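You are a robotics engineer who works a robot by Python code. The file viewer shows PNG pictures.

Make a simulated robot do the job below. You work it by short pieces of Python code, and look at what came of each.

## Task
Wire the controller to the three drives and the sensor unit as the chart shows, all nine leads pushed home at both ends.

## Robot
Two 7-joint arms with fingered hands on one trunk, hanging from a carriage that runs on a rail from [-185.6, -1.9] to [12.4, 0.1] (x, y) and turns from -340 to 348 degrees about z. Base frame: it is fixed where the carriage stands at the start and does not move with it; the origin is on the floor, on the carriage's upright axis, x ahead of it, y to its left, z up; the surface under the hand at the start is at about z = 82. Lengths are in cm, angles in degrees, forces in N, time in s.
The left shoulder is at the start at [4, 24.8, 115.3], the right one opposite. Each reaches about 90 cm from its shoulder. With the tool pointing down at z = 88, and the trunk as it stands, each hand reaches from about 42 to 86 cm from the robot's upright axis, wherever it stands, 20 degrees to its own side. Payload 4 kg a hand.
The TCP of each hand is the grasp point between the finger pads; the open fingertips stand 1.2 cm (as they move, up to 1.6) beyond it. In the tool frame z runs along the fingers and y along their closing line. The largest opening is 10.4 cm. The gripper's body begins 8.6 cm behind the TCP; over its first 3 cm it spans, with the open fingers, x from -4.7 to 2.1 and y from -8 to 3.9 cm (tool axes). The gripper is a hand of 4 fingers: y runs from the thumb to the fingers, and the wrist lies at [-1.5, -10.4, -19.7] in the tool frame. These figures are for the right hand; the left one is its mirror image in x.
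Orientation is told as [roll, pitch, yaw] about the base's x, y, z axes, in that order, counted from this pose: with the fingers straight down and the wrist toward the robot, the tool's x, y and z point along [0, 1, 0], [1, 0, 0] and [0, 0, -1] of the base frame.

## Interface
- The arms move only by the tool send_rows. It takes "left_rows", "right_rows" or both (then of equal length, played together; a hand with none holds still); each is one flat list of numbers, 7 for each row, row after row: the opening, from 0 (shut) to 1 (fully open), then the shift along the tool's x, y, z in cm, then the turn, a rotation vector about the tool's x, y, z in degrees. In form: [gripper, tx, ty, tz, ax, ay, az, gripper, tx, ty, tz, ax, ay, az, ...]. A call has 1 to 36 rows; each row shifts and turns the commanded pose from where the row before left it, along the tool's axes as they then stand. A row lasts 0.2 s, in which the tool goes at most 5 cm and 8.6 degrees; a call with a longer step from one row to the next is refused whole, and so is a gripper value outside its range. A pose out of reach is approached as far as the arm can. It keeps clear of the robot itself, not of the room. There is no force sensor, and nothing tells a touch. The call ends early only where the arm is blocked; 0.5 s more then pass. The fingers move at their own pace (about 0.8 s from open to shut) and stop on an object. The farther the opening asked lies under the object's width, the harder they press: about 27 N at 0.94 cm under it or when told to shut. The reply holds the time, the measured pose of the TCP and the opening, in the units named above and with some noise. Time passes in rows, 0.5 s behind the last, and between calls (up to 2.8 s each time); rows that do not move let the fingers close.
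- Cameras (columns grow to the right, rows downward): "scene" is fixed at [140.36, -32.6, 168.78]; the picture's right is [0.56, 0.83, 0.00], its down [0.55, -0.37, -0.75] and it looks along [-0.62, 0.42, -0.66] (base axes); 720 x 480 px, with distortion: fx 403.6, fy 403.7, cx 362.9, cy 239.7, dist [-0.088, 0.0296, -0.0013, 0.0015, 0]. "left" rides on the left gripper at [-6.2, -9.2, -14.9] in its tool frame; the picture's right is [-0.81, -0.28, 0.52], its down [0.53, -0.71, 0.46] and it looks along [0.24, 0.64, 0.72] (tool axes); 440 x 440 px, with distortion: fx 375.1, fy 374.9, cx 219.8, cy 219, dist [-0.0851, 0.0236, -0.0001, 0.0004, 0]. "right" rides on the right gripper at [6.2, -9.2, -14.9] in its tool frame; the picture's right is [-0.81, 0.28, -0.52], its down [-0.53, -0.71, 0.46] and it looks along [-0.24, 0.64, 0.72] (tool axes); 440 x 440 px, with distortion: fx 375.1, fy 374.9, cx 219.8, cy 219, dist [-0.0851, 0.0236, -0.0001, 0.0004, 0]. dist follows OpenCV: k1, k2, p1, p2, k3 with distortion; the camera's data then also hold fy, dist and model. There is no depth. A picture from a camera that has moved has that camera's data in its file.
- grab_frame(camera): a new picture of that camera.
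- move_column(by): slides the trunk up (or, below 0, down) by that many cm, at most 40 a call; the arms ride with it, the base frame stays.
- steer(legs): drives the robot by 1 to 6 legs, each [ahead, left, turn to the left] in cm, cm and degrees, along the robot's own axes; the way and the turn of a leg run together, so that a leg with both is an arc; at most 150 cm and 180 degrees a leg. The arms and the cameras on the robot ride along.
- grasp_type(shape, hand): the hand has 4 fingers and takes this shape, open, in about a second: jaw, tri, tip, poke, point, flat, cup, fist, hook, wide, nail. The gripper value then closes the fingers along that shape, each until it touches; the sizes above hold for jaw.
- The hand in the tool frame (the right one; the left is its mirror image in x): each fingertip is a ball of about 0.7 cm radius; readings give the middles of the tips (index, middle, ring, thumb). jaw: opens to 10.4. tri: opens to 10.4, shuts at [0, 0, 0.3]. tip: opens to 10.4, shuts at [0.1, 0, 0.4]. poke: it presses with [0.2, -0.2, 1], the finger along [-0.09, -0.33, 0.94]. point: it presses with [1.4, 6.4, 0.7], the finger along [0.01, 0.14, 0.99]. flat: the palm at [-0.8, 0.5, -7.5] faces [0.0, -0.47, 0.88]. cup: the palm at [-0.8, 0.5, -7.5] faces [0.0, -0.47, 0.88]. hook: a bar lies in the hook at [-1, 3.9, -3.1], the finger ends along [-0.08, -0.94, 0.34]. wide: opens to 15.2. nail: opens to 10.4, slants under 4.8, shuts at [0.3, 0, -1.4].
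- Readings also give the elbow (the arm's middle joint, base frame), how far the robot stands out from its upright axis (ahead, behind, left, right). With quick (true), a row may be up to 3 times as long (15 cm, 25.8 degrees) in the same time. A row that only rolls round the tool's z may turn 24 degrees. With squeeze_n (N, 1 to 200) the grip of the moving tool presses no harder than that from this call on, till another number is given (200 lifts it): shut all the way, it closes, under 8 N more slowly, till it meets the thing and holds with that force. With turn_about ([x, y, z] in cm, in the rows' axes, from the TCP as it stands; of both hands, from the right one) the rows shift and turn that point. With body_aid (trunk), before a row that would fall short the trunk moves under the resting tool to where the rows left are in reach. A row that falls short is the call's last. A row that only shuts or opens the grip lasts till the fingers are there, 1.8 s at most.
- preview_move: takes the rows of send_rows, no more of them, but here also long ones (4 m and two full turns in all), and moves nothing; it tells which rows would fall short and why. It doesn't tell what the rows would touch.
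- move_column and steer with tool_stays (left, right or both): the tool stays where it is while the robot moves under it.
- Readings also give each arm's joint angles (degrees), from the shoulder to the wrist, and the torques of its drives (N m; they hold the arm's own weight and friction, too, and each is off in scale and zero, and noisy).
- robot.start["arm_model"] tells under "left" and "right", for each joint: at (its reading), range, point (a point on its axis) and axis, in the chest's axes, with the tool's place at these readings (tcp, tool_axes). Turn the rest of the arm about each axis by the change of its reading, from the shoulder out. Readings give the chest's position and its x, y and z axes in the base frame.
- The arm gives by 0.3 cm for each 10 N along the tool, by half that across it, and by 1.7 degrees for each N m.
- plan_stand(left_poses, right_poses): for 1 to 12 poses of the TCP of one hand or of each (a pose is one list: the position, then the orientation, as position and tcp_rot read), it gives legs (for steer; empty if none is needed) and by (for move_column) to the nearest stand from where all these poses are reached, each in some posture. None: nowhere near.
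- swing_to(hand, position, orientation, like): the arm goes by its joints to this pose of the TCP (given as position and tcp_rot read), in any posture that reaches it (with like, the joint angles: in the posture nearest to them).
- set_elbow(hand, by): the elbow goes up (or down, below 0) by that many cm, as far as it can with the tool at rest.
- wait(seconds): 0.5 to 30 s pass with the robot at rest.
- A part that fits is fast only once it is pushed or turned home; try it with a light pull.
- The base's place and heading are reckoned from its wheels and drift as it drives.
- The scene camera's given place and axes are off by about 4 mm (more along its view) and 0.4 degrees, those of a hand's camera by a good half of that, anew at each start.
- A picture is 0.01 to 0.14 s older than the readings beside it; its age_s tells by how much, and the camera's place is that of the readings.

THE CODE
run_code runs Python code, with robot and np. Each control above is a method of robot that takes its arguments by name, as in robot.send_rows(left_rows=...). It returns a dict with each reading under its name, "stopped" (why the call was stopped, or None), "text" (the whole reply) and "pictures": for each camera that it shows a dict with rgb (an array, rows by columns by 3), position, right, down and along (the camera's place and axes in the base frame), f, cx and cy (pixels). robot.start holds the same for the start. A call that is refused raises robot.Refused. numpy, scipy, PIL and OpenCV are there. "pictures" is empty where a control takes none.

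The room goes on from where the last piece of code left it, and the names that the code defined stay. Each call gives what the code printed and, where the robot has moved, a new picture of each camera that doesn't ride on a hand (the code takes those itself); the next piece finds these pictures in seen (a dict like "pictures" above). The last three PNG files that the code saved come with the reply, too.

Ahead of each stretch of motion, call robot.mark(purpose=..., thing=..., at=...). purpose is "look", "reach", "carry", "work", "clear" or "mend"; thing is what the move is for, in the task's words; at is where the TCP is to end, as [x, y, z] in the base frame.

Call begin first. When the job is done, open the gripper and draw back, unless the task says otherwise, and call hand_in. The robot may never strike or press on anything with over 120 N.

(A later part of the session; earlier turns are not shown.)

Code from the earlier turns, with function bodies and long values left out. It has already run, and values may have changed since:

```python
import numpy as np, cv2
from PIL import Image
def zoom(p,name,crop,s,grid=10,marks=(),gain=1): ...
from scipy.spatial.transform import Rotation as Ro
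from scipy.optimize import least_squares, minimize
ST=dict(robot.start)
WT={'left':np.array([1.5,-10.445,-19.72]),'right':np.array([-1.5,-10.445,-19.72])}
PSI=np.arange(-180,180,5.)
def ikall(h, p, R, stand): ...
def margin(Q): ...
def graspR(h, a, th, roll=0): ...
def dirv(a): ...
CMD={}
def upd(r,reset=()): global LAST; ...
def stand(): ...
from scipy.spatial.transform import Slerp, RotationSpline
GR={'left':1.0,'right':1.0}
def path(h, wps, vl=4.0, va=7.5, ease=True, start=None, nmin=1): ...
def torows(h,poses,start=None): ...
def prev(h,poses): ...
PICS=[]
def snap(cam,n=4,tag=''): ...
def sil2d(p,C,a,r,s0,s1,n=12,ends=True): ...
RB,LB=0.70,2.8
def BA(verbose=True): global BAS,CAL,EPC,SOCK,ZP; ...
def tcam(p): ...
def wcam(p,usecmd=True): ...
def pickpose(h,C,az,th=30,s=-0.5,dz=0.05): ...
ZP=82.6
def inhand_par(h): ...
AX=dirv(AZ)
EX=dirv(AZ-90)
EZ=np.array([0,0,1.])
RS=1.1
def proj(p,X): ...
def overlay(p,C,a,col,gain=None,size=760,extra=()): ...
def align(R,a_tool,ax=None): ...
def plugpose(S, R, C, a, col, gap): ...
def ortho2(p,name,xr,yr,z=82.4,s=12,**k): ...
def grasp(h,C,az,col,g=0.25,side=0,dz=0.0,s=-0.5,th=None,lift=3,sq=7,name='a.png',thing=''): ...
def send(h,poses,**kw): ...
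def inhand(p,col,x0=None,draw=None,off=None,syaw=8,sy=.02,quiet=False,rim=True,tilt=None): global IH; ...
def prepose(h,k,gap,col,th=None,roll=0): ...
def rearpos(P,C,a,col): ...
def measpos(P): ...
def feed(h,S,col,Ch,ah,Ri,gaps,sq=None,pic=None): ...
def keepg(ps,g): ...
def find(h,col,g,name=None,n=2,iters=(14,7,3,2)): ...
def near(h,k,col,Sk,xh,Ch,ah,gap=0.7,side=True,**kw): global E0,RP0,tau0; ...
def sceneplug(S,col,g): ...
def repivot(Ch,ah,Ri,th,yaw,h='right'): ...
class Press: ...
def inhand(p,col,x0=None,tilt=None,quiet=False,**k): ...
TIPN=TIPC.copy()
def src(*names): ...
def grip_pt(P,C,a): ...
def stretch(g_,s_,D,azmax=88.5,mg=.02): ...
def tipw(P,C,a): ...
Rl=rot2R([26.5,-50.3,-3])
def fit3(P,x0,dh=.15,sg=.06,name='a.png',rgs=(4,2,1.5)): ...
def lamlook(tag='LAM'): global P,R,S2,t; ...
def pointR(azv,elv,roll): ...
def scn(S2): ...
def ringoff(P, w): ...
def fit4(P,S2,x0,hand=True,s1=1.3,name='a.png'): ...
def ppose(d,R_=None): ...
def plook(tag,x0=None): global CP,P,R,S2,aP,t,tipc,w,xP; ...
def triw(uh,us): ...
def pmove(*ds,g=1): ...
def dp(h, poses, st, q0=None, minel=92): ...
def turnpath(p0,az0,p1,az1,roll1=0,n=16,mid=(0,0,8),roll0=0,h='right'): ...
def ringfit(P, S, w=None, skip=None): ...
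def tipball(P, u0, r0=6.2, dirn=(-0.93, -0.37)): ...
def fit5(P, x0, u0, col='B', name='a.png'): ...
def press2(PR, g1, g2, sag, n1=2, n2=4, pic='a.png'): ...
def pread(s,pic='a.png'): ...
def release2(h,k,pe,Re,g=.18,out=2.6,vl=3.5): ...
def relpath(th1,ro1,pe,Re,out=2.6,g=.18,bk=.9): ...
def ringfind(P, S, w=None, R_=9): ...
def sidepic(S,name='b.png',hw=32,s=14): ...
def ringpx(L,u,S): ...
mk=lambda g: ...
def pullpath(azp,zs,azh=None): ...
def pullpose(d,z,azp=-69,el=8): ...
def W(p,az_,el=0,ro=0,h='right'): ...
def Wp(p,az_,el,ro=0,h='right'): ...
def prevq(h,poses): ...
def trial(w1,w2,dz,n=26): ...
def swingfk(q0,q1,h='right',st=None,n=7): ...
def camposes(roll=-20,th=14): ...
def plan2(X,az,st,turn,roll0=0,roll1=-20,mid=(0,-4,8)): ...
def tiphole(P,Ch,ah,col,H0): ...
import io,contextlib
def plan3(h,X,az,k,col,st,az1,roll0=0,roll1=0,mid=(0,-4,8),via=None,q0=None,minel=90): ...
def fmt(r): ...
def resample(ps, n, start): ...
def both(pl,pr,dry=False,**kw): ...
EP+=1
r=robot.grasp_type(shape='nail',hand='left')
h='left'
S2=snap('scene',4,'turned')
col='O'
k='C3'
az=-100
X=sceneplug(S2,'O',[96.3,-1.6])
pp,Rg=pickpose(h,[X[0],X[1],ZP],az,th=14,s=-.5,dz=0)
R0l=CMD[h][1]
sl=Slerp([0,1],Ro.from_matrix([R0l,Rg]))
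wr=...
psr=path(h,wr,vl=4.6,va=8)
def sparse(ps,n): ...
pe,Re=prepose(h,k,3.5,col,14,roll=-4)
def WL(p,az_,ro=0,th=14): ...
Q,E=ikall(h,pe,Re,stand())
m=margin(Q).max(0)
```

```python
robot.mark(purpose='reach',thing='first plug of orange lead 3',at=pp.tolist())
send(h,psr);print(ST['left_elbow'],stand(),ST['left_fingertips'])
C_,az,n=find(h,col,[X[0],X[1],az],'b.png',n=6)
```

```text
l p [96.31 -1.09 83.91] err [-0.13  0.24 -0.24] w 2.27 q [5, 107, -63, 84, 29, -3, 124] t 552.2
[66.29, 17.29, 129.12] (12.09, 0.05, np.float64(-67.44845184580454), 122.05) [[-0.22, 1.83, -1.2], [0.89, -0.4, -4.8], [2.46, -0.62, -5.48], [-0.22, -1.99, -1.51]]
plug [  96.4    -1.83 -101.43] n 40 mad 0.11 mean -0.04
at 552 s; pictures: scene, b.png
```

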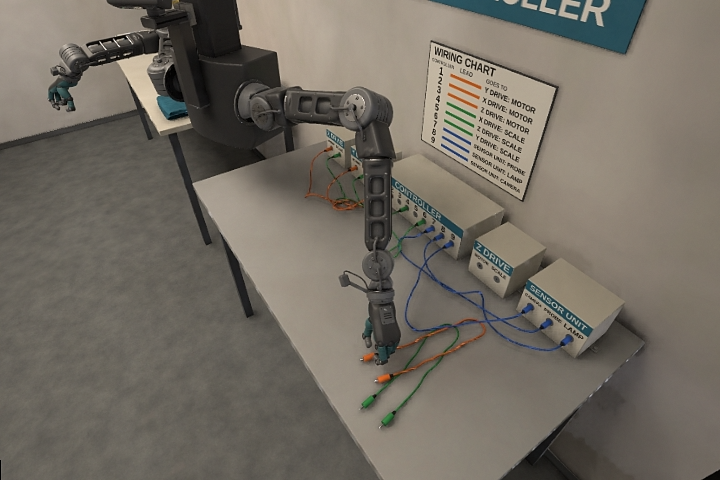

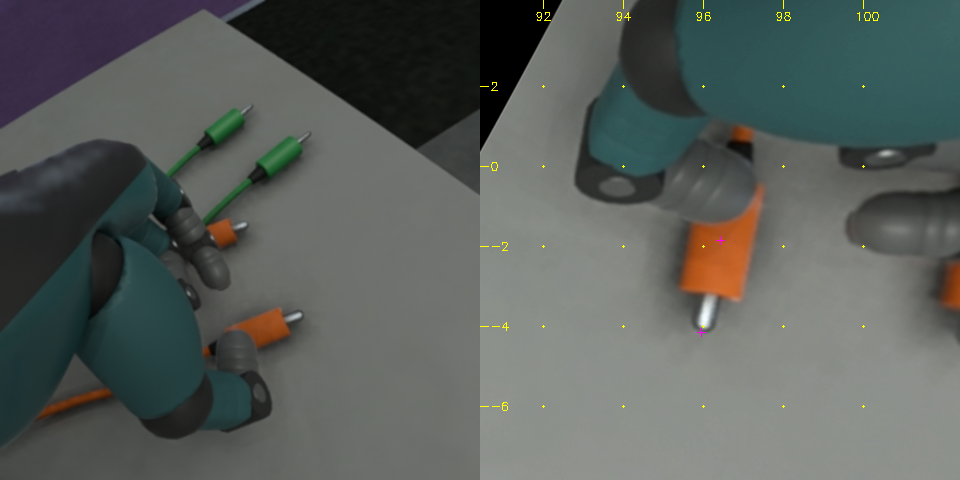

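```python
pp,Rg=pickpose(h,C_,az,th=14,s=-.65,dz=0)
w=[WL((88,-7,88),-125),WL((70,-3,91),-175),WL((58,14,92),-230),(pe+[0,-4,2.5],Re,0),(pe,Re,0)]
pc=path(h,w,start=(pp+[0,0,3],Rg));ok=prevq(h,[(pp,Rg,0)]+pc+[(pe+AX*5.3,Re,0)]);print(ok)
if ok=='ok':
    xh,Ch,ah=grasp(h,C_,az,col,g=.23,dz=0.0,s=-.65,thing='first plug of orange lead 3 to controller socket 3')
```

```text
ok
l p [96.69 -1.19 81.35] err [0.12 0.15 0.2 ] w 2.3 q [7, 102, -65, 80, 27, -3, 122] t 553.2
down [-0.37  1.88 -1.39 -0.22 -1.99 -1.51] [ 2.38 15.77  4.05 -2.45  0.1  -0.4  -0.17]
l p [96.69 -1.19 81.31] err [0.12 0.15 0.16] w 1.32 q [7, 102, -65, 80, 27, -3, 122] t 554.0
l p [96.32 -1.33 84.06] err [-0.25  0.01 -0.09] w 0.95 q [4, 107, -62, 84, 29, -2, 123] t 555.4
(raw face 8.2 rim 0) inhand [-0.83 -0.07 -1.36  9.79 -3.69 -0.36  1.57] face 8.2 sd 0.2 n 56 rim 0 tip 1 mad 0.16 alts [(np.float64(8.2), np.float64(0.71))] pin [-3.14 -0.22 -0.96] sep 2.45 d -0.01
at 555 s; pictures: scene, a.png
```

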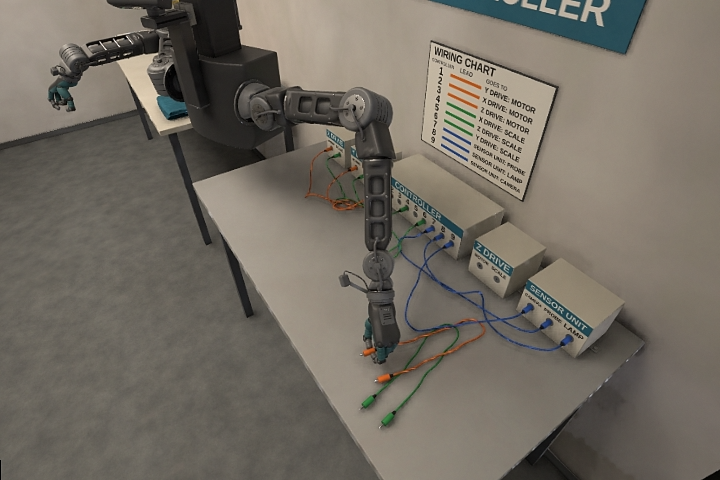

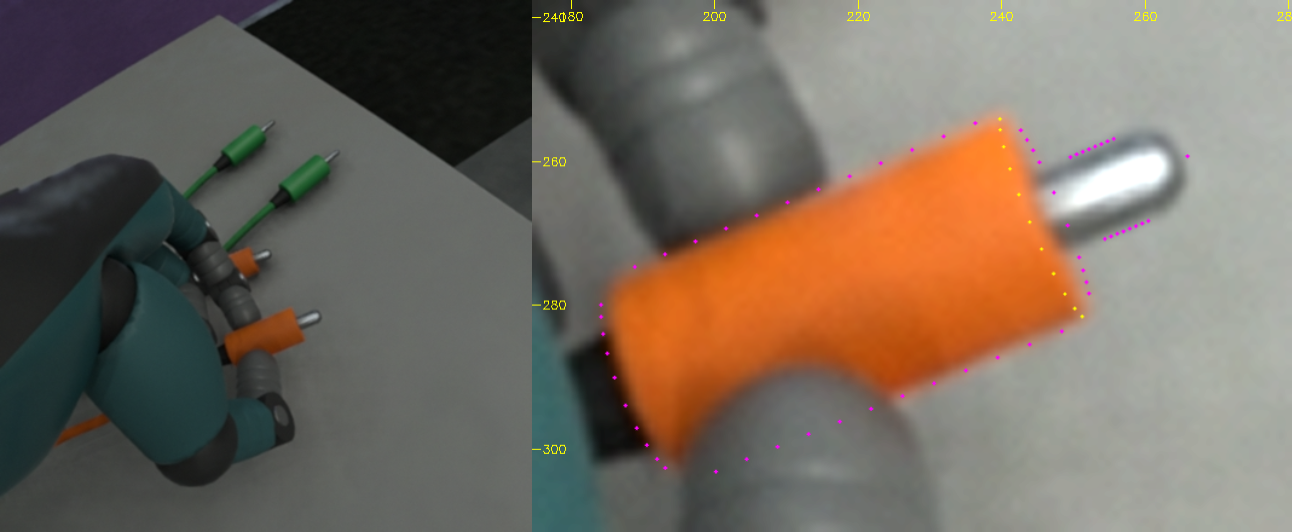

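```python
rs=[robot.grab_frame(camera='left') for i in range(24)]
print('left_fingertips' in rs[0])
TL=np.array([r['left_fingertips'] for r in rs]);print(TL.mean(0),TL.std(0))
PLft=snap('left',16,'lift');PLft['tips']=TL.mean(0)
Rl=[p for p in PICS if p['cam']=='right' and p['tag']=='lift' and 'tips' in p][-4:]
Ro_=[p for p in PICS if p['cam']=='right' and p['tag']=='over plug'][-3:]
Lo=[p for p in PICS if p['cam']=='left' and p['tag']=='over plug'][-1]
def mir(p):
    im=p['rgb'] if p['cam']=='right' else p['rgb'][:,::-1].copy();u=proj(tcam(p),p['tips'][[0,3]])
    if p['cam']=='left': u[:,0]=439-u[:,0]
    return im,u
def tile(p,crop):
    im,u=mir(p);g=150/np.percentile(im[crop[1]:crop[3],crop[0]:crop[2]],70);return zoom(im,None,crop,4,gain=g,grid=20,marks=list(u))
cr=(175,215,275,345)
Image.fromarray(np.vstack([np.hstack([tile(p,cr) for p in Rl[-2:]+[PLft]]),np.hstack([tile(p,cr) for p in Ro_[-2:]+[Lo]])])).save('a.png')
for p in Rl+[PLft]+Ro_+[Lo]: print(p['cam'],p['tag'],p['tips'][[0,3]].ravel(),mir(p)[1].ravel())
```

```text
False
Traceback (most recent call last):
  File "code319", line 3, in <module>
    TL=np.array([r['left_fingertips'] for r in rs]);print(TL.mean(0),TL.std(0))
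                 ~^^^^^^^^^^^^^^^^^^^
KeyError: 'left_fingertips'
at 555 s; pictures: none, as the robot has not moved
```

```python
import re,json
def tipsprev(h,n=14):
    rng=np.random.default_rng(1);o=[];p0,R0_=CMD[h]
    for i in range(n):
        p=p0+rng.uniform(-.5,.5,3)+[0,0,.5];t=robot.preview_move(**{h+'_rows':torows(h,[(p,R0_,GR[h])])})['text']
        T=np.array(json.loads(t[t.find('[['):t.find(']]')+2]));o.append((T-p)@R0_)
    o=np.array(o);return o.mean(0),o.std(0)
TL,sdl=tipsprev('left');print(TL[[0,3]],sdl[[0,3]],ST['left_fingertips'])
PLft=snap('left',16,'lift')
Rl=[p for p in PICS if p['cam']=='right' and p['tag']=='lift' and 'tips' in p][-4:]
Ro_=[p for p in PICS if p['cam']=='right' and p['tag']=='over plug'][-3:]
Lo=[p for p in PICS if p['cam']=='left' and p['tag']=='over plug'][-1]
def mir(p):
    im=p['rgb'] if p['cam']=='right' else p['rgb'][:,::-1].copy();u=proj(tcam(p),p['tips'][[0,3]])
    if p['cam']=='left': u[:,0]=439-u[:,0]
    return im,u
def tile(p,crop):
    im,u=mir(p);g=150/np.percentile(im[crop[1]:crop[3],crop[0]:crop[2]],70);return zoom(im,None,crop,4,gain=g,grid=20,marks=list(u))
cr=(175,215,275,345)
Image.fromarray(np.vstack([np.hstack([tile(p,cr) for p in Rl[-2:]+[PLft]]),np.hstack([tile(p,cr) for p in Ro_[-2:]+[Lo]])])).save('a.png')
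for p in Rl+[PLft]+Ro_+[Lo]: print(p['cam'],p['tag'],p['tips'][[0,3]].ravel(),mir(p)[1].ravel())
```

```text
[[-0.23  1.11 -1.2 ]
 [-0.22 -1.39 -1.4 ]] [[0.03 0.02 0.02]
 [0.02 0.03 0.02]] [[-0.28, 1.08, -1.38], [0.87, -0.4, -5.37], [2.53, -0.65, -6.21], [-0.28, -1.37, -1.51]]
right lift [ 0.33  1.1  -1.36  0.21 -1.41 -1.44] [233.88 258.81 222.51 304.68]
right lift [ 0.24  1.05 -1.31  0.3  -1.45 -1.5 ] [234.56 260.98 221.29 304.09]
right lift [ 0.35  1.1  -1.32  0.3  -1.37 -1.47] [233.09 258.91 221.43 302.71]
right lift [ 0.24  1.1  -1.45  0.3  -1.38 -1.48] [236.43 259.05 221.49 302.84]
left lift [-0.28  1.08 -1.38 -0.28 -1.37 -1.51] [236.9  264.97 224.61 308.46]
right over plug [ 0.22  1.92 -1.24  0.16 -2.   -1.51] [238.54 247.86 220.55 316.68]
right over plug [ 0.21  1.98 -1.26  0.22 -2.07 -1.44] [239.22 246.88 218.08 317.9 ]
right over plug [ 0.23  1.82 -1.36  0.16 -2.06 -1.49] [239.23 248.33 219.91 318.04]
left over plug [-0.22  1.83 -1.2  -0.22 -1.99 -1.51] [239.61 254.9  221.84 321.68]
at 555 s; pictures: scene, a.png
```

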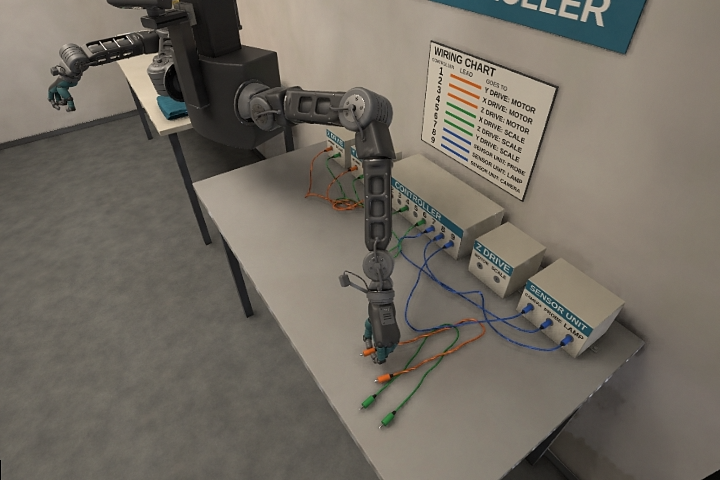

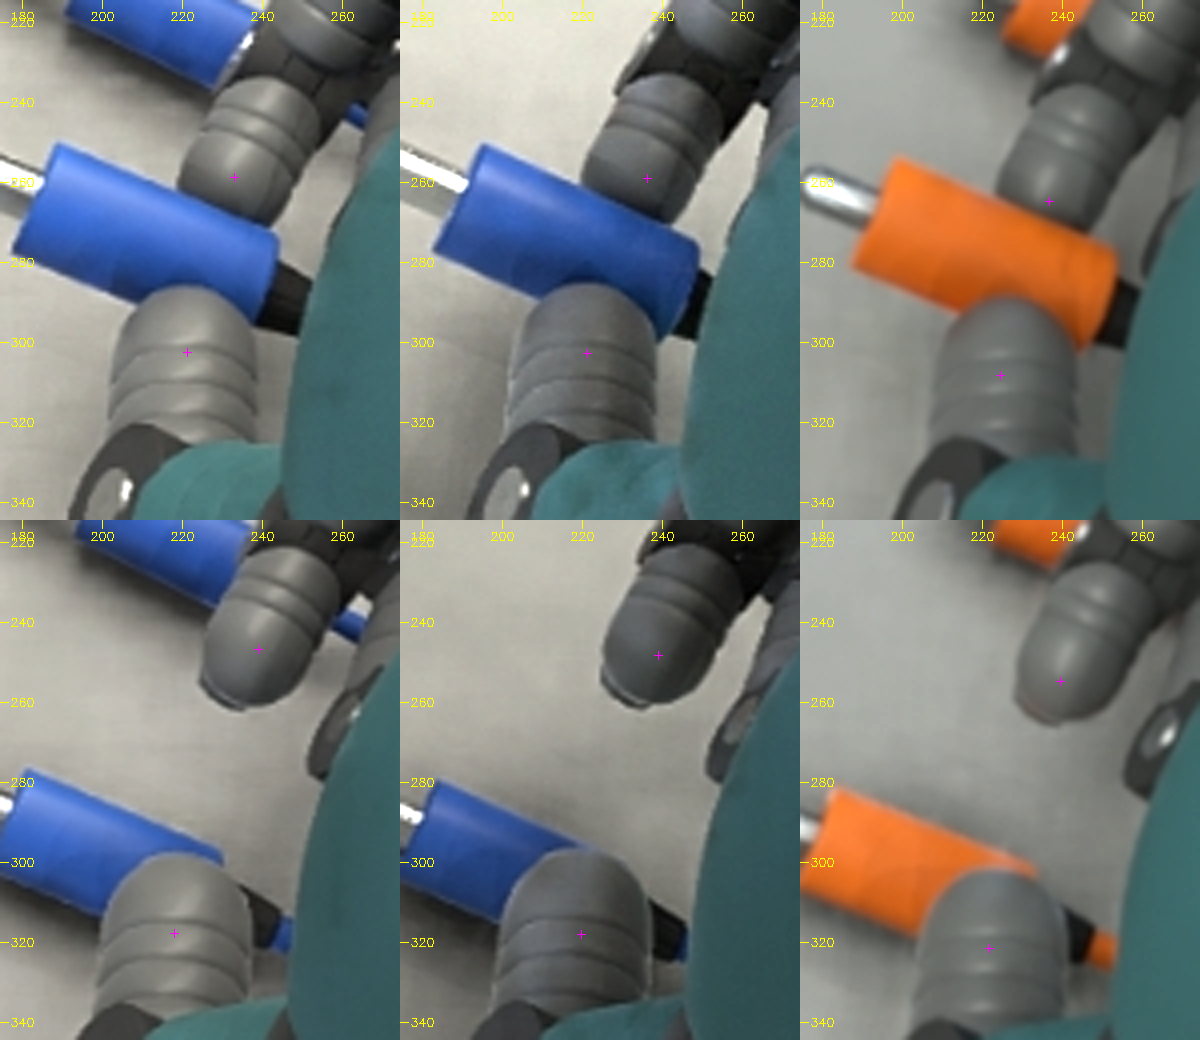

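```python
from scipy import ndimage as ndi
def gm(im,s):
    g=np.log(ndi.gaussian_filter(im.astype(float).mean(2),s)+8);return np.hypot(ndi.sobel(g,0),ndi.sobel(g,1))**.5
def reg(A,B,box):
    x0,y0,x1,y1=box;yy,xx=np.mgrid[y0:y1,x0:x1];a=A[y0:y1,x0:x1].ravel();best=(-2,)
    for du in np.arange(0,8,.2):
        for dv in np.arange(0,8,.2):
            b=ndi.map_coordinates(B,[yy+dv,xx+du],order=1).ravel();c=np.corrcoef(a,b)[0,1]
            if c>best[0]: best=(c,du,dv)
    return np.round(best,2)
B=gm(mir(Lo)[0],.7);res=[]
for p in Ro_:
    A=gm(p['rgb'],1.1);res.append([reg(A,B,(196,308,242,345)),reg(A,B,(222,232,252,266))]);print(res[-1])
B=gm(mir(PLft)[0],.7)
for p in Rl: A=gm(p['rgb'],1.1);print('lift',reg(A,B,(196,305,242,345)),reg(A,B,(222,228,255,256)))
def predshift(X):
    a=proj(tcam(Ro_[0]),np.array(X));b=proj(tcam(Lo),np.array(X)*[-1,1,1]);return np.array([439-b[0],b[1]])-a
print(predshift([.2,-2,-1.48]),predshift([.22,1.9,-1.28]))
```

```text
[array([0.71, 3.8 , 4.6 ]), array([0.88, 2.8 , 3.6 ])]
[array([0.82, 4.2 , 4.4 ]), array([0.79, 3.8 , 4.2 ])]
[array([0.65, 4.4 , 4.4 ]), array([0.86, 3.2 , 4.6 ])]
lift [0.87 4.8  3.4 ] [0.59 4.2  2.2 ]
lift [0.87 5.2  3.6 ] [0.74 4.   2.4 ]
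lift [0.87 5.4  3.4 ] [0.66 4.2  2.2 ]
lift [0.8 5.8 3.6] [0.76 3.4  3.4 ]
[2.38 5.85] [1.96 5.33]
at 555 s; pictures: none, as the robot has not moved
```

```python
CAL0=CAL['left'].copy()
def f_(x):
    CAL['left']=CAL0+np.r_[0,0,0,x,0];return np.r_[predshift([.2,-2,-1.48])-[4.3,4.3],predshift([.22,1.9,-1.28])-[3.4,3.9]]
r_=least_squares(f_,[0,0],diff_step=None,x_scale=.1);f_(r_.x);print(r_.x,CAL['left'],r_.fun)
PLft['tips']=PLft['tips'].copy();PLft['tips'][0,1]=1.10;PLft['tips'][3,1]=-1.38
xh,Ch,ah=inhand(PLft,col)
for tl in (-2,1,3,5): inhand(PLft,col,tilt=tl)
x_,C_2,a_2=inhand(PLft,col,tilt=2)
Image.fromarray(overlay(tcam(PLft),*IH['app'],col,size=1000)).save('a.png')
```

```text
[ 0.22 -0.26] [ 0.17 -0.23 -0.    0.3  -0.4   0.01] [-0.25  0.02  0.24 -0.03]
(raw face 8.2 rim 0) inhand [-0.81 -0.06 -1.18  9.69 -3.72 -0.34  0.8 ] face 8.2 sd 0.2 n 56 rim 0 tip 1 mad 0.15 alts [(np.float64(8.2), np.float64(0.7))] pin [-3.12 -0.22 -0.78] sep 2.48 d 0.17
inhand [-0.79 -0.02 -1.09 18.19  1.83 -0.32 -0.98] face -2.0 sd 0.2 n 56 rim 0 tip 1 mad 0.17 alts [(np.float64(-2.0), np.float64(1.11))] pin [-3.02  0.06 -0.36] sep 2.48 d 0.17
inhand [-0.81 -0.03 -1.12 15.49  0.2  -0.36 -0.91] face 1.1 sd 0.2 n 57 rim 0 tip 1 mad 0.20 alts [(np.float64(1.1), np.float64(1.19))] pin [-3.07 -0.02 -0.49] sep 2.48 d 0.18
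inhand [-0.81 -0.04 -1.14 13.91 -0.96 -0.33 -0.26] face 3.1 sd 0.2 n 62 rim 1 tip 1 mad 0.16 alts [(np.float64(3.1), np.float64(1.13))] pin [-3.09 -0.08 -0.57] sep 2.48 d 0.17
inhand [-0.81 -0.05 -1.15 12.4  -2.03 -0.43 -0.28] face 4.9 sd 0.2 n 62 rim 1 tip 1 mad 0.18 alts [(np.float64(4.9), np.float64(1.1))] pin [-3.1  -0.13 -0.65] sep 2.48 d 0.17
inhand [-0.81 -0.04 -1.13 14.66 -0.34 -0.33 -0.62] face 2.1 sd 0.2 n 57 rim 0 tip 1 mad 0.16 alts [(np.float64(2.1), np.float64(1.07))] pin [-3.08 -0.05 -0.53] sep 2.48 d 0.18
at 555 s; pictures: a.png
```

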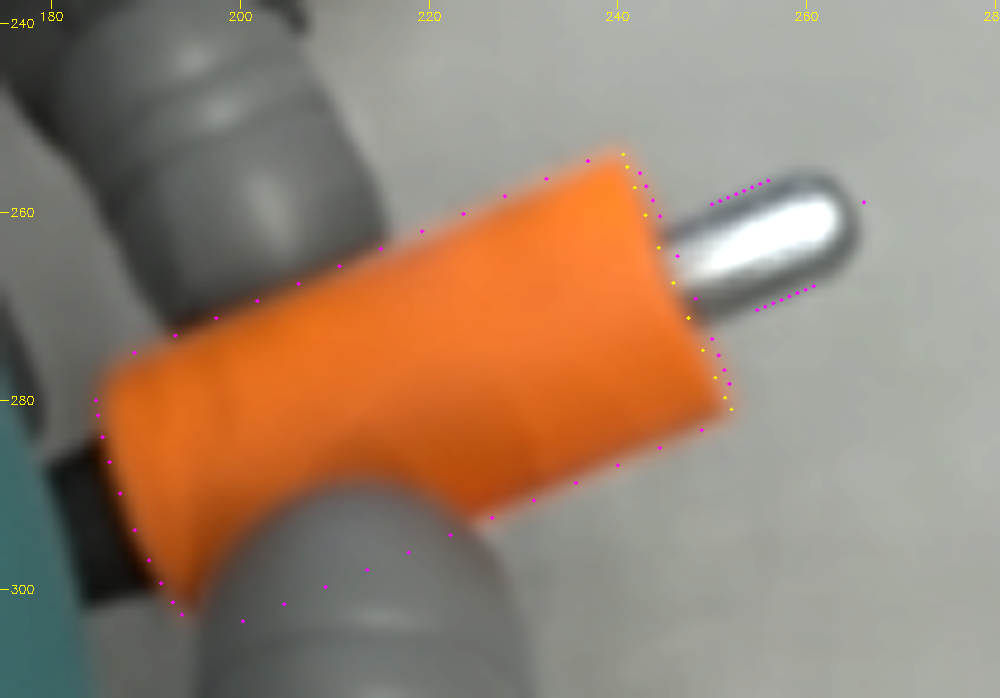

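```python
xh,Ch,ah=inhand(PLft,col,tilt=3.5)
w=[WL((88,-7,88),-125),WL((70,-3,91),-175),WL((58,14,92),-230),(pe+[0,-5,2.8],Re,0),(pe,Re,0)]
ps=keepg(path(h,w,vl=3.4),0)
robot.mark(purpose='carry',thing='first plug of orange lead 3 to controller socket 3',at=pe.tolist())
if prev(h,ps+[(pe+AX*5.3,Re,0)]): send(h,ps,squeeze_n=10)
print(ST['left_elbow'],stand())
S=snap('scene',3,'pre C3'); ortho2(S,'c.png',(40,125),(-14,45),z=82.5,s=12)
PL_=P=snap(h,12,'look C3');xh,Ch,ah=inhand(P,col,xh);Hm,sd,n=ringfind(P,SOCK[k]+[0,-.2,.08]);print(Hm,Hm-SOCK[k],sd,n)
Image.fromarray(np.hstack([cv2.resize(P['rgb'],(532,532)),cv2.resize(overlay(tcam(P),Ch,ah,col),(760,532))])).save('a.png')
```

```text
inhand [-0.81 -0.04 -1.14 13.47 -1.22 -0.29 -0.06] face 3.6 sd 0.2 n 62 rim 1 tip 1 mad 0.18 alts [(np.float64(3.6), np.float64(1.14))] pin [-3.09 -0.09 -0.59] sep 2.48 d 0.17
preview: 27 every row is in reach
l p [54.09 33.36 85.76] err [-0.07 -0.02 -0.14] w 0.87 q [27, 134, -118, 122, -57, 43, 20] t 561.1
[56.09, 25.37, 139.75] (12.08, 0.05, np.float64(-67.44845184580454), 121.99)
(raw face 9.6 rim 1) inhand [-0.81  0.03 -1.14  5.69  2.31 -0.18 -0.23] face 8.3 sd 0.3 n 50 rim 1 tip 1 mad 0.39 alts [(np.float64(8.3), np.float64(1.89))] pin [-3.15  0.13 -0.91] sep 2.33 d 0.27
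[53.82 39.51 86.85] [-0.21 -0.15  0.1 ] [0.03 0.01 0.05] 48
at 561 s; pictures: scene, c.png, a.png
```

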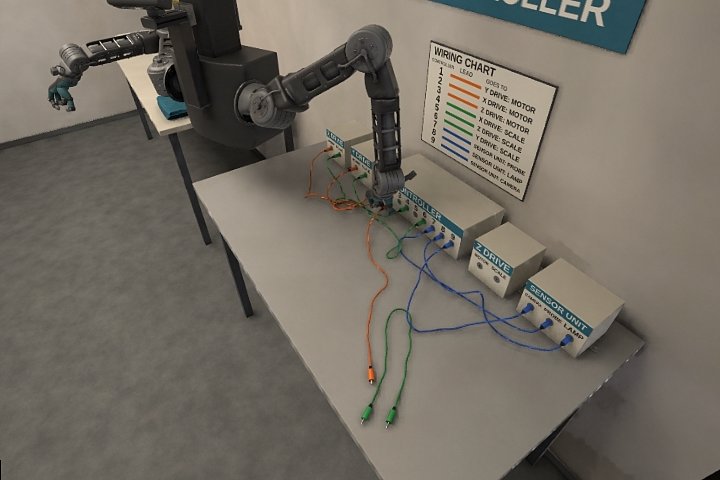

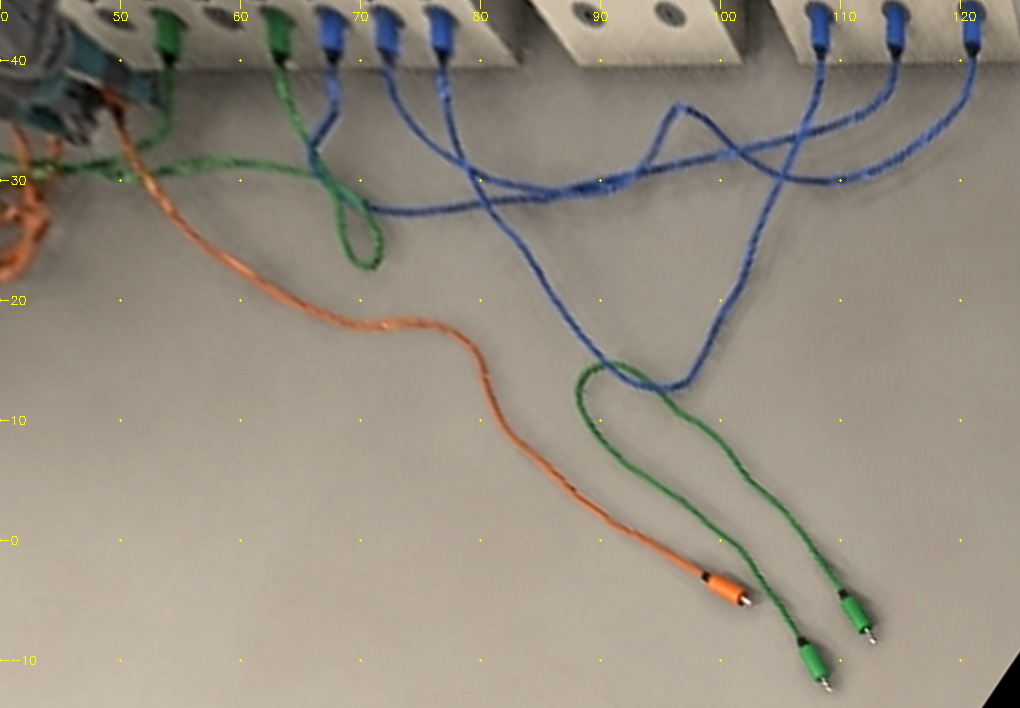

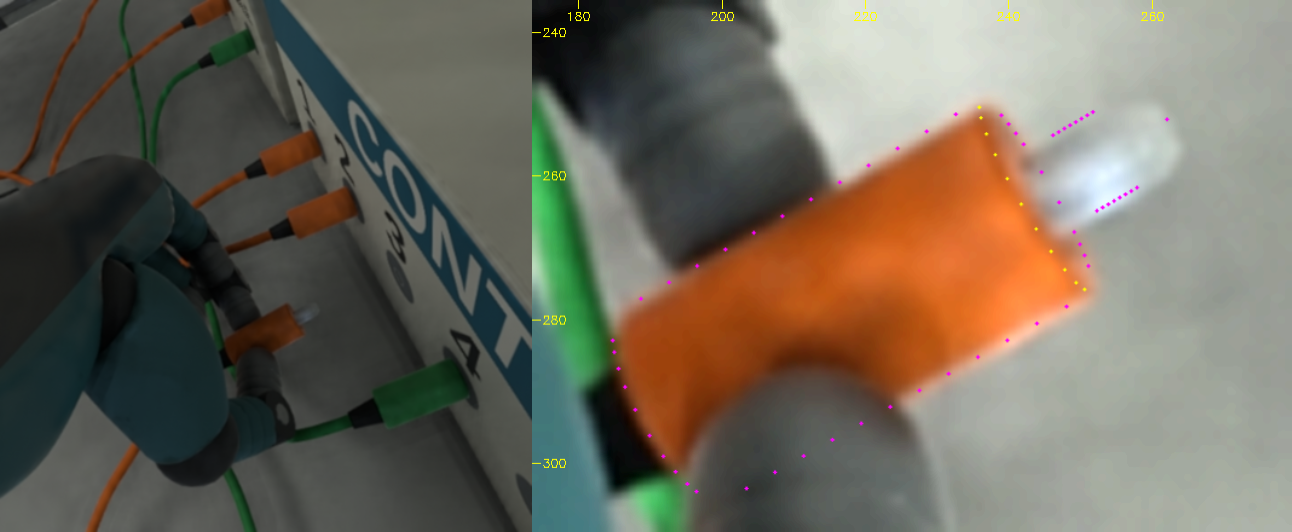

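```python
PL_=P=snap(h,24,'look C3')
a=zoom(P,None,(226,240,270,284),16,gain=2.0,grid=5)
Image.fromarray(a).save('a.png')
T2,_=tipsprev(h,6);print(T2[[0,3]],P['tips'][[0,3]],'sep',T2[0,1]-T2[3,1])
for tl in (3,5,7,9): inhand(P,col,xh,tilt=tl)
Hm,sd,n=ringfind(P,SOCK[k]+[0,-.2,.08]);print(Hm,Hm-SOCK[k],sd,n,measpos(P)-P['cmd'][0])
w_=wcam(P,False);th_=np.radians(np.arange(0,360,15))[:,None]
zoom(P,'b.png',(295,195,375,275),10,gain=2.2,marks=list(proj(w_,Hm+RS*(np.cos(th_)*EX+np.sin(th_)*EZ)))+[proj(w_,Hm)]);
```

```text
[[-0.25  1.17 -1.24]
 [-0.25 -1.23 -1.48]] [[-0.31  1.07 -1.41]
 [-0.27 -1.26 -1.53]] sep 2.405001510032327
inhand [-0.75  0.05 -1.14 10.85  4.08 -0.42 -0.24] face 3.2 sd 0.2 n 50 rim 1 tip 1 mad 0.38 alts [(np.float64(3.2), np.float64(2.69))] pin [-3.05  0.21 -0.69] sep 2.33 d 0.24
inhand [-0.77  0.04 -1.15  9.08  3.13 -0.52 -0.8 ] face 5.1 sd 0.2 n 50 rim 1 tip 1 mad 0.30 alts [(np.float64(5.1), np.float64(2.34))] pin [-3.09  0.17 -0.78] sep 2.33 d 0.24
inhand [-0.79  0.05 -1.1   6.03  3.99  0.08 -0.51] face 7.1 sd 0.2 n 50 rim 1 tip 1 mad 0.36 alts [(np.float64(7.1), np.float64(2.05))] pin [-3.12  0.21 -0.86] sep 2.33 d 0.31
inhand [-0.81  0.03 -1.16  5.36  1.51 -0.38 -0.55] face 9.0 sd 0.2 n 50 rim 1 tip 1 mad 0.31 alts [(np.float64(9.0), np.float64(1.79))] pin [-3.15  0.09 -0.94] sep 2.33 d 0.26
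[53.82 39.51 86.84] [-0.21 -0.15  0.09] [0.03 0.01 0.05] 48 [-0.06 -0.01 -0.16]
at 561 s; pictures: scene, a.png, b.png
```

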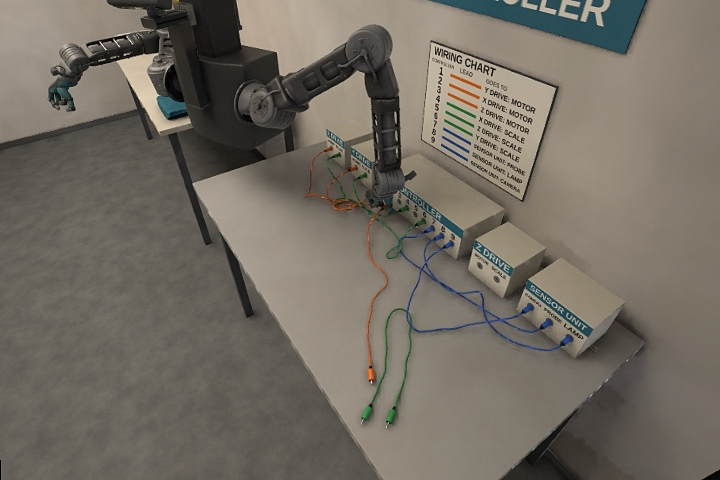

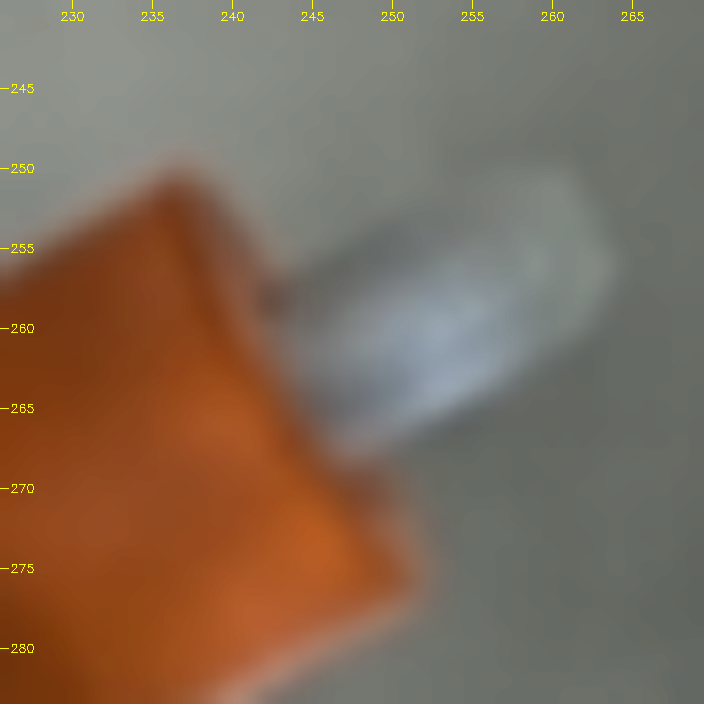

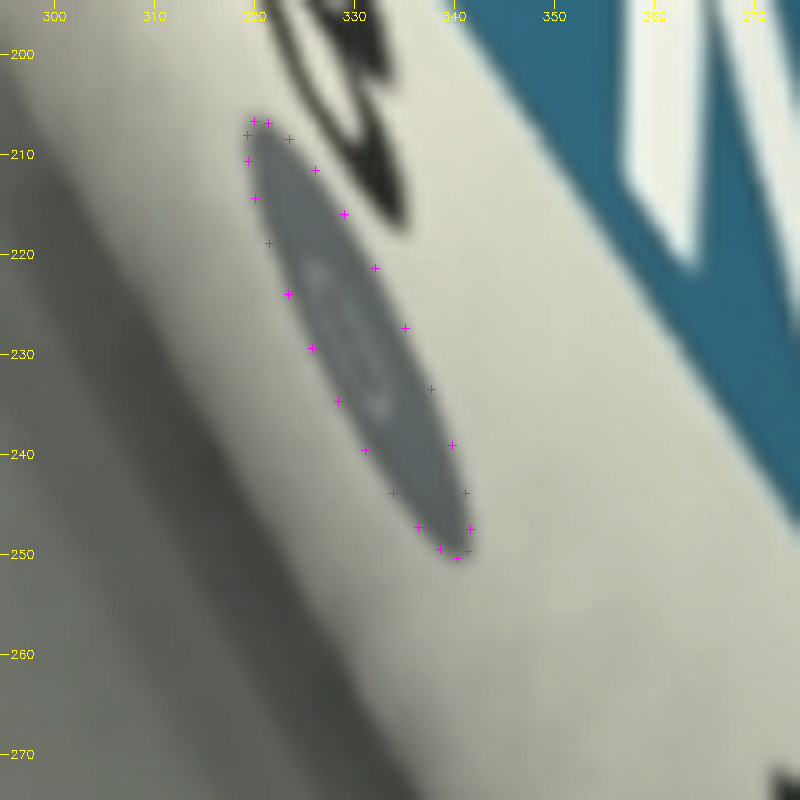

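```python
xh=np.array([-.80,.04,-1.13,6.3,2.3]);Ch,ah=inhand_par(h)(xh);print(proj(tcam(P),Ch+ah*2.35),proj(tcam(P),Ch+ah*1.4))
Sk=Hm-(measpos(P)-P['cmd'][0])
robot.mark(purpose='carry',thing='orange lead 3 into controller socket 3',at=plugpose(Sk,align(CMD[h][1],ah),Ch,ah,col,0).tolist())
Ri,r2=near(h,k,col,Sk,xh,Ch,ah,side=False)
P=snap(h,12,'near C3');RP0=rearpos(P,Ch,ah,col);print('RP0',RP0)
H2,tip=tiphole(P,Ch,ah,col,Hm)
w_=wcam(P,False);zoom(P,'b.png',(190,190,330,310),7,gain=2.2,grid=20,marks=[proj(w_,H2),proj(w_,H2-.7*AX),proj(w_,H2-2*AX),tuple(proj(w_,tip))+((0,255,255),)]);
```

```text
[262.16 252.49] [244.11 262.8 ]
l p [53.88 35.74 85.84] err [-0.14 -0.06  0.05] w 0.84 q [32, 137, -125, 118, -52, 45, 4] t 562.3
(raw face 13.0 rim 1) inhand [-0.85  0.   -1.16  2.69  0.69 -0.55 -1.43] face 11.7 sd 0.3 n 46 rim 1 tip 1 mad 0.35 alts [(np.float64(11.7), np.float64(1.98))] pin [-3.19  0.03 -1.05] sep 2.44 d 0.23
err look [-0.06 -0.01 -0.16] near [-0.13 -0.08 -0.05] pin moved (base) [0.09 0.04 0.19]
RP0 0.04999999999999949
hole now-before [-0.14 -0.05  0.12] [0.6 0.6 0.6] 0 tip-hole [0.07 0.   0.01] gap 0.7264619246104865 | with former hole [-0.08 -0.    0.12]
at 563 s; pictures: scene, a.png, b.png
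```

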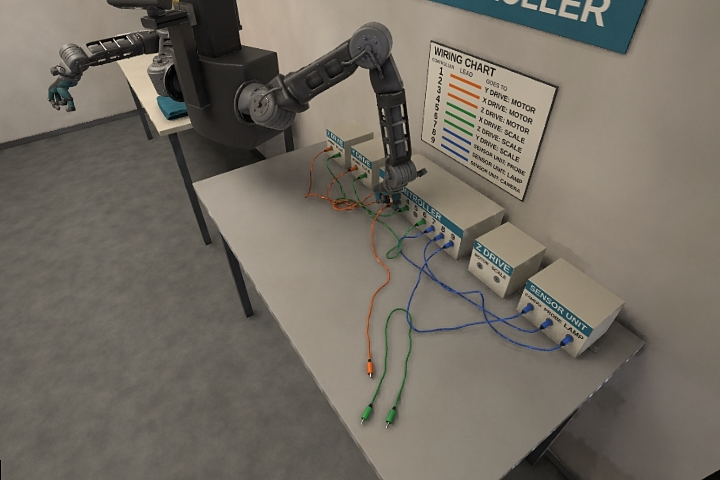

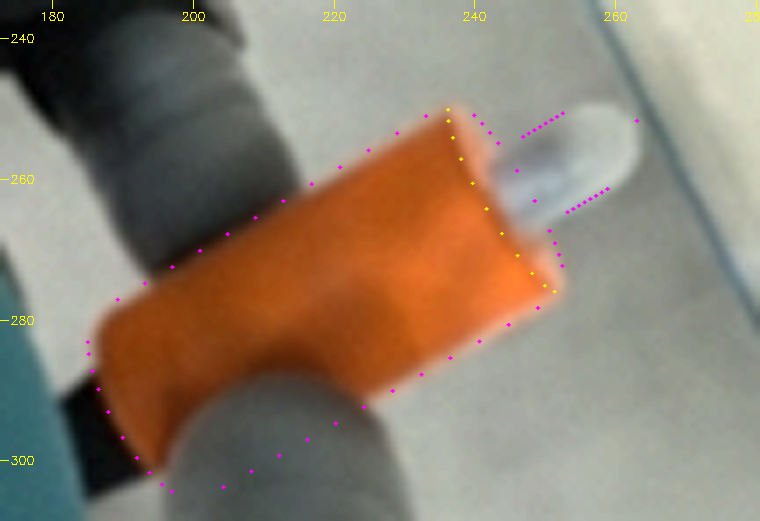

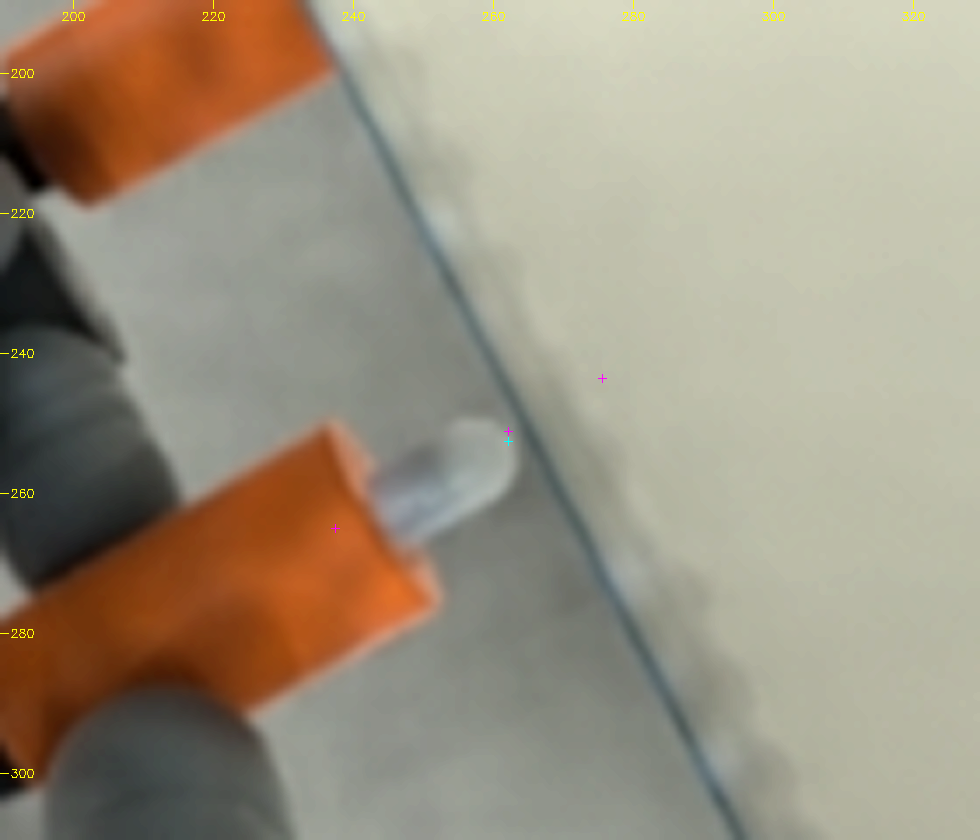

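```python
o0=np.array([.05,0,-.15])
robot.mark(purpose='work',thing='push orange lead 3 home in controller socket 3',at=plugpose(Sk,Ri,Ch,ah,col,-.95).tolist())
d,F=feed(h,Sk+o0,col,Ch,ah,Ri,(.35,0,-.3,-.5));print(d,F)
P=snap(h,8,'feed');zoom(P,'b.png',(160,200,300,320),7,gain=2.0,grid=20)
PR=Press(h,col,Sk,Ch,ah,Ri,PL_,-.5,zt=.30);PR.o=o0;PR.e=PR.lat(P);print(PR.e, rearpos(P,Ch,ah,col)-RP0)
t_=measpos(P)+P['tcp'][1]@(Ch+ah*2.35)-Hm;print('tip-hole',t_)
```

```text
l p [53.91 36.79 85.6 ] err [-0.14 -0.21 -0.04] w 0.84 q [30, 135, -126, 116, -49, 43, 0] t 563.8
force [-1.3 -5.7  1.1] cmd depth 0.50 lag -0.22 shift -0.12 -> depth 0.16 of 0.95
0.15708996716114448 -5.681531090377145
[-0.02  0.    0.06] -0.1200000000000001
tip-hole [-0.01  0.24  0.03]
at 564 s; pictures: scene, b.png
```

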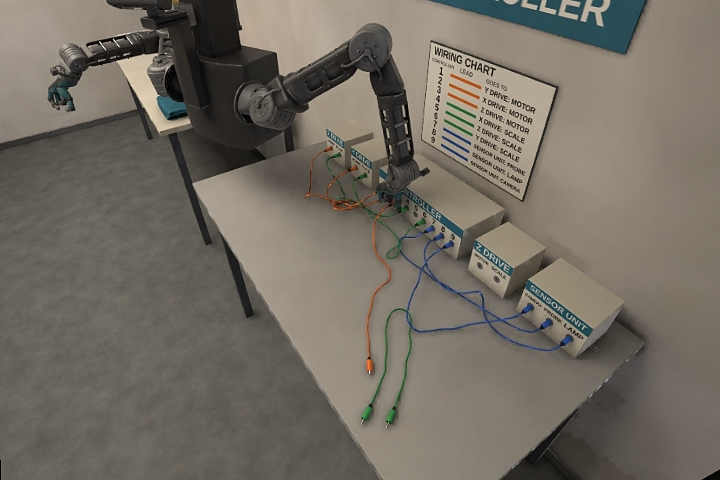

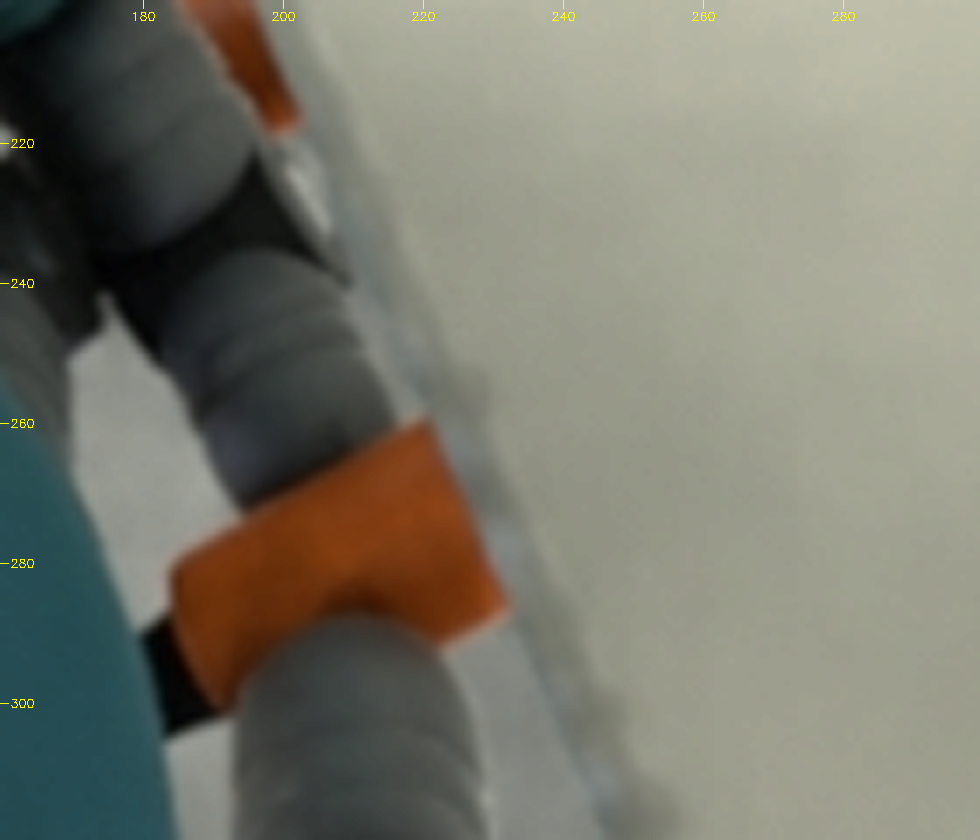

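```python
Rn=repivot(Ch,ah,Ri,11.5,2.0,h)
PR.lag=-.22;PR.slip=.12
PR.go(-.6,np.zeros(3),n=2,Rn=Rn,pic=None)
P=snap(h,8,'feed');zoom(P,'b.png',(160,200,300,320),7,gain=2.0,grid=20,marks=list(sil2d(tcam(P),PR.Ch-PR.slip*PR.ah,PR.ah,RB,-LB/2,LB/2)[0]));
```

```text
l p [54.   36.91 85.43] err [-0.05 -0.32 -0.21] w 0.81 q [26, 133, -123, 118, -51, 40, 6] t 564.5
force [-2.  -6.6  3.3] cmd 0.60 lag -0.27 sh -0.11 -> depth 0.22 of 0.95 lateral [-0.02  0.   -0.13] sep 2.50
at 565 s; pictures: scene, b.png
```

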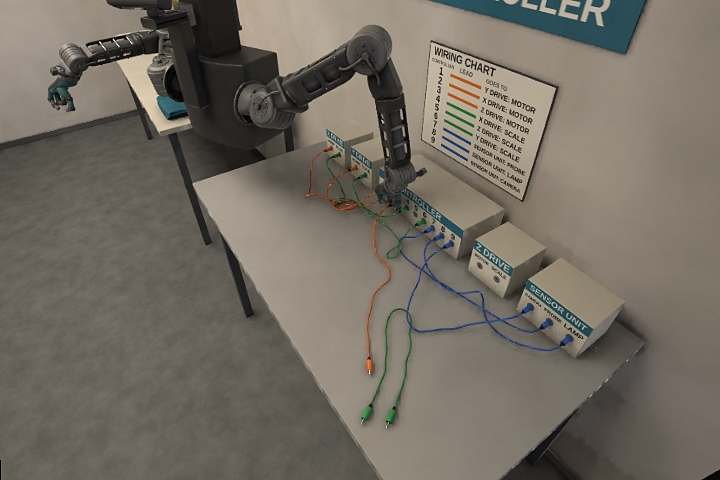

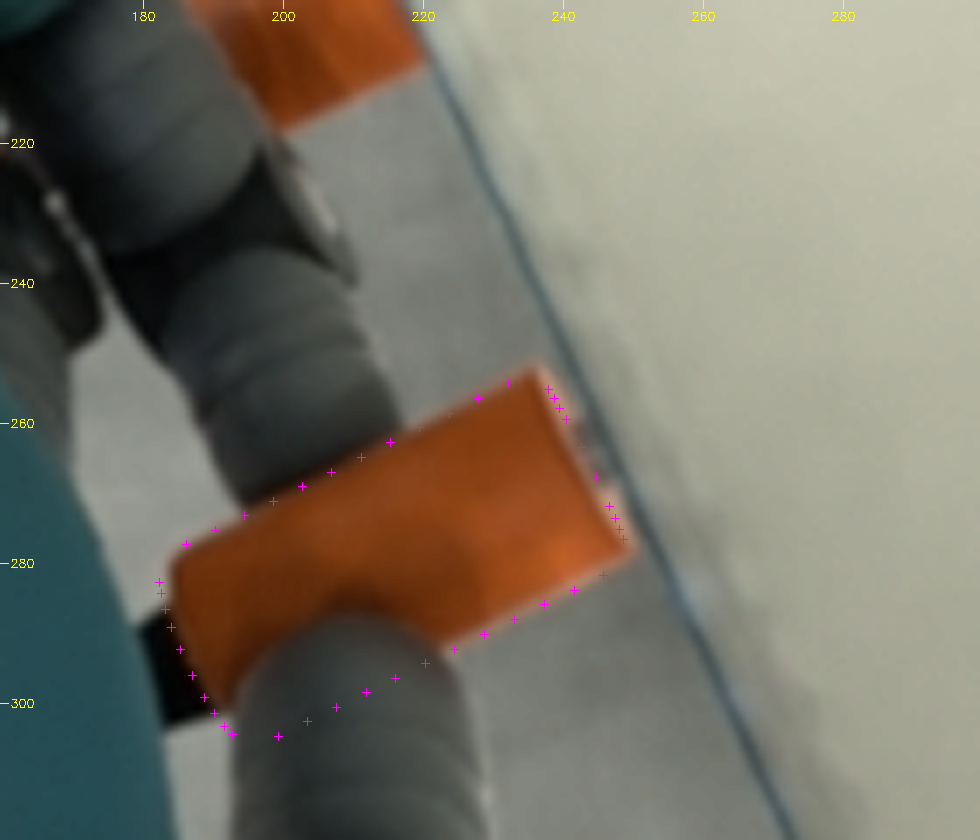

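```python
PR.zt=.38
PR.go(-2.05,np.array([.08,0,.3]),n=3,sq=200,pic=None);print(PR.F)
P=snap(h,6,'feed');zoom(P,'b.png',(160,200,300,320),7,gain=2.0,grid=20,marks=list(sil2d(tcam(P),PR.Ch-PR.slip*PR.ah,PR.ah,RB,-LB/2,LB/2)[0]));
```

```text
l p [53.92 37.92 85.68] err [-0.2  -0.76 -0.26] w 0.76 q [27, 133, -125, 116, -50, 41, 4] t 565.6
force [ -1.9 -12.6  -1. ] cmd 2.05 lag -0.77 sh -0.46 -> depth 0.82 of 0.95 lateral [-0.01  0.    0.02] sep 2.16
-12.61821049508292
at 566 s; pictures: scene, b.png
```

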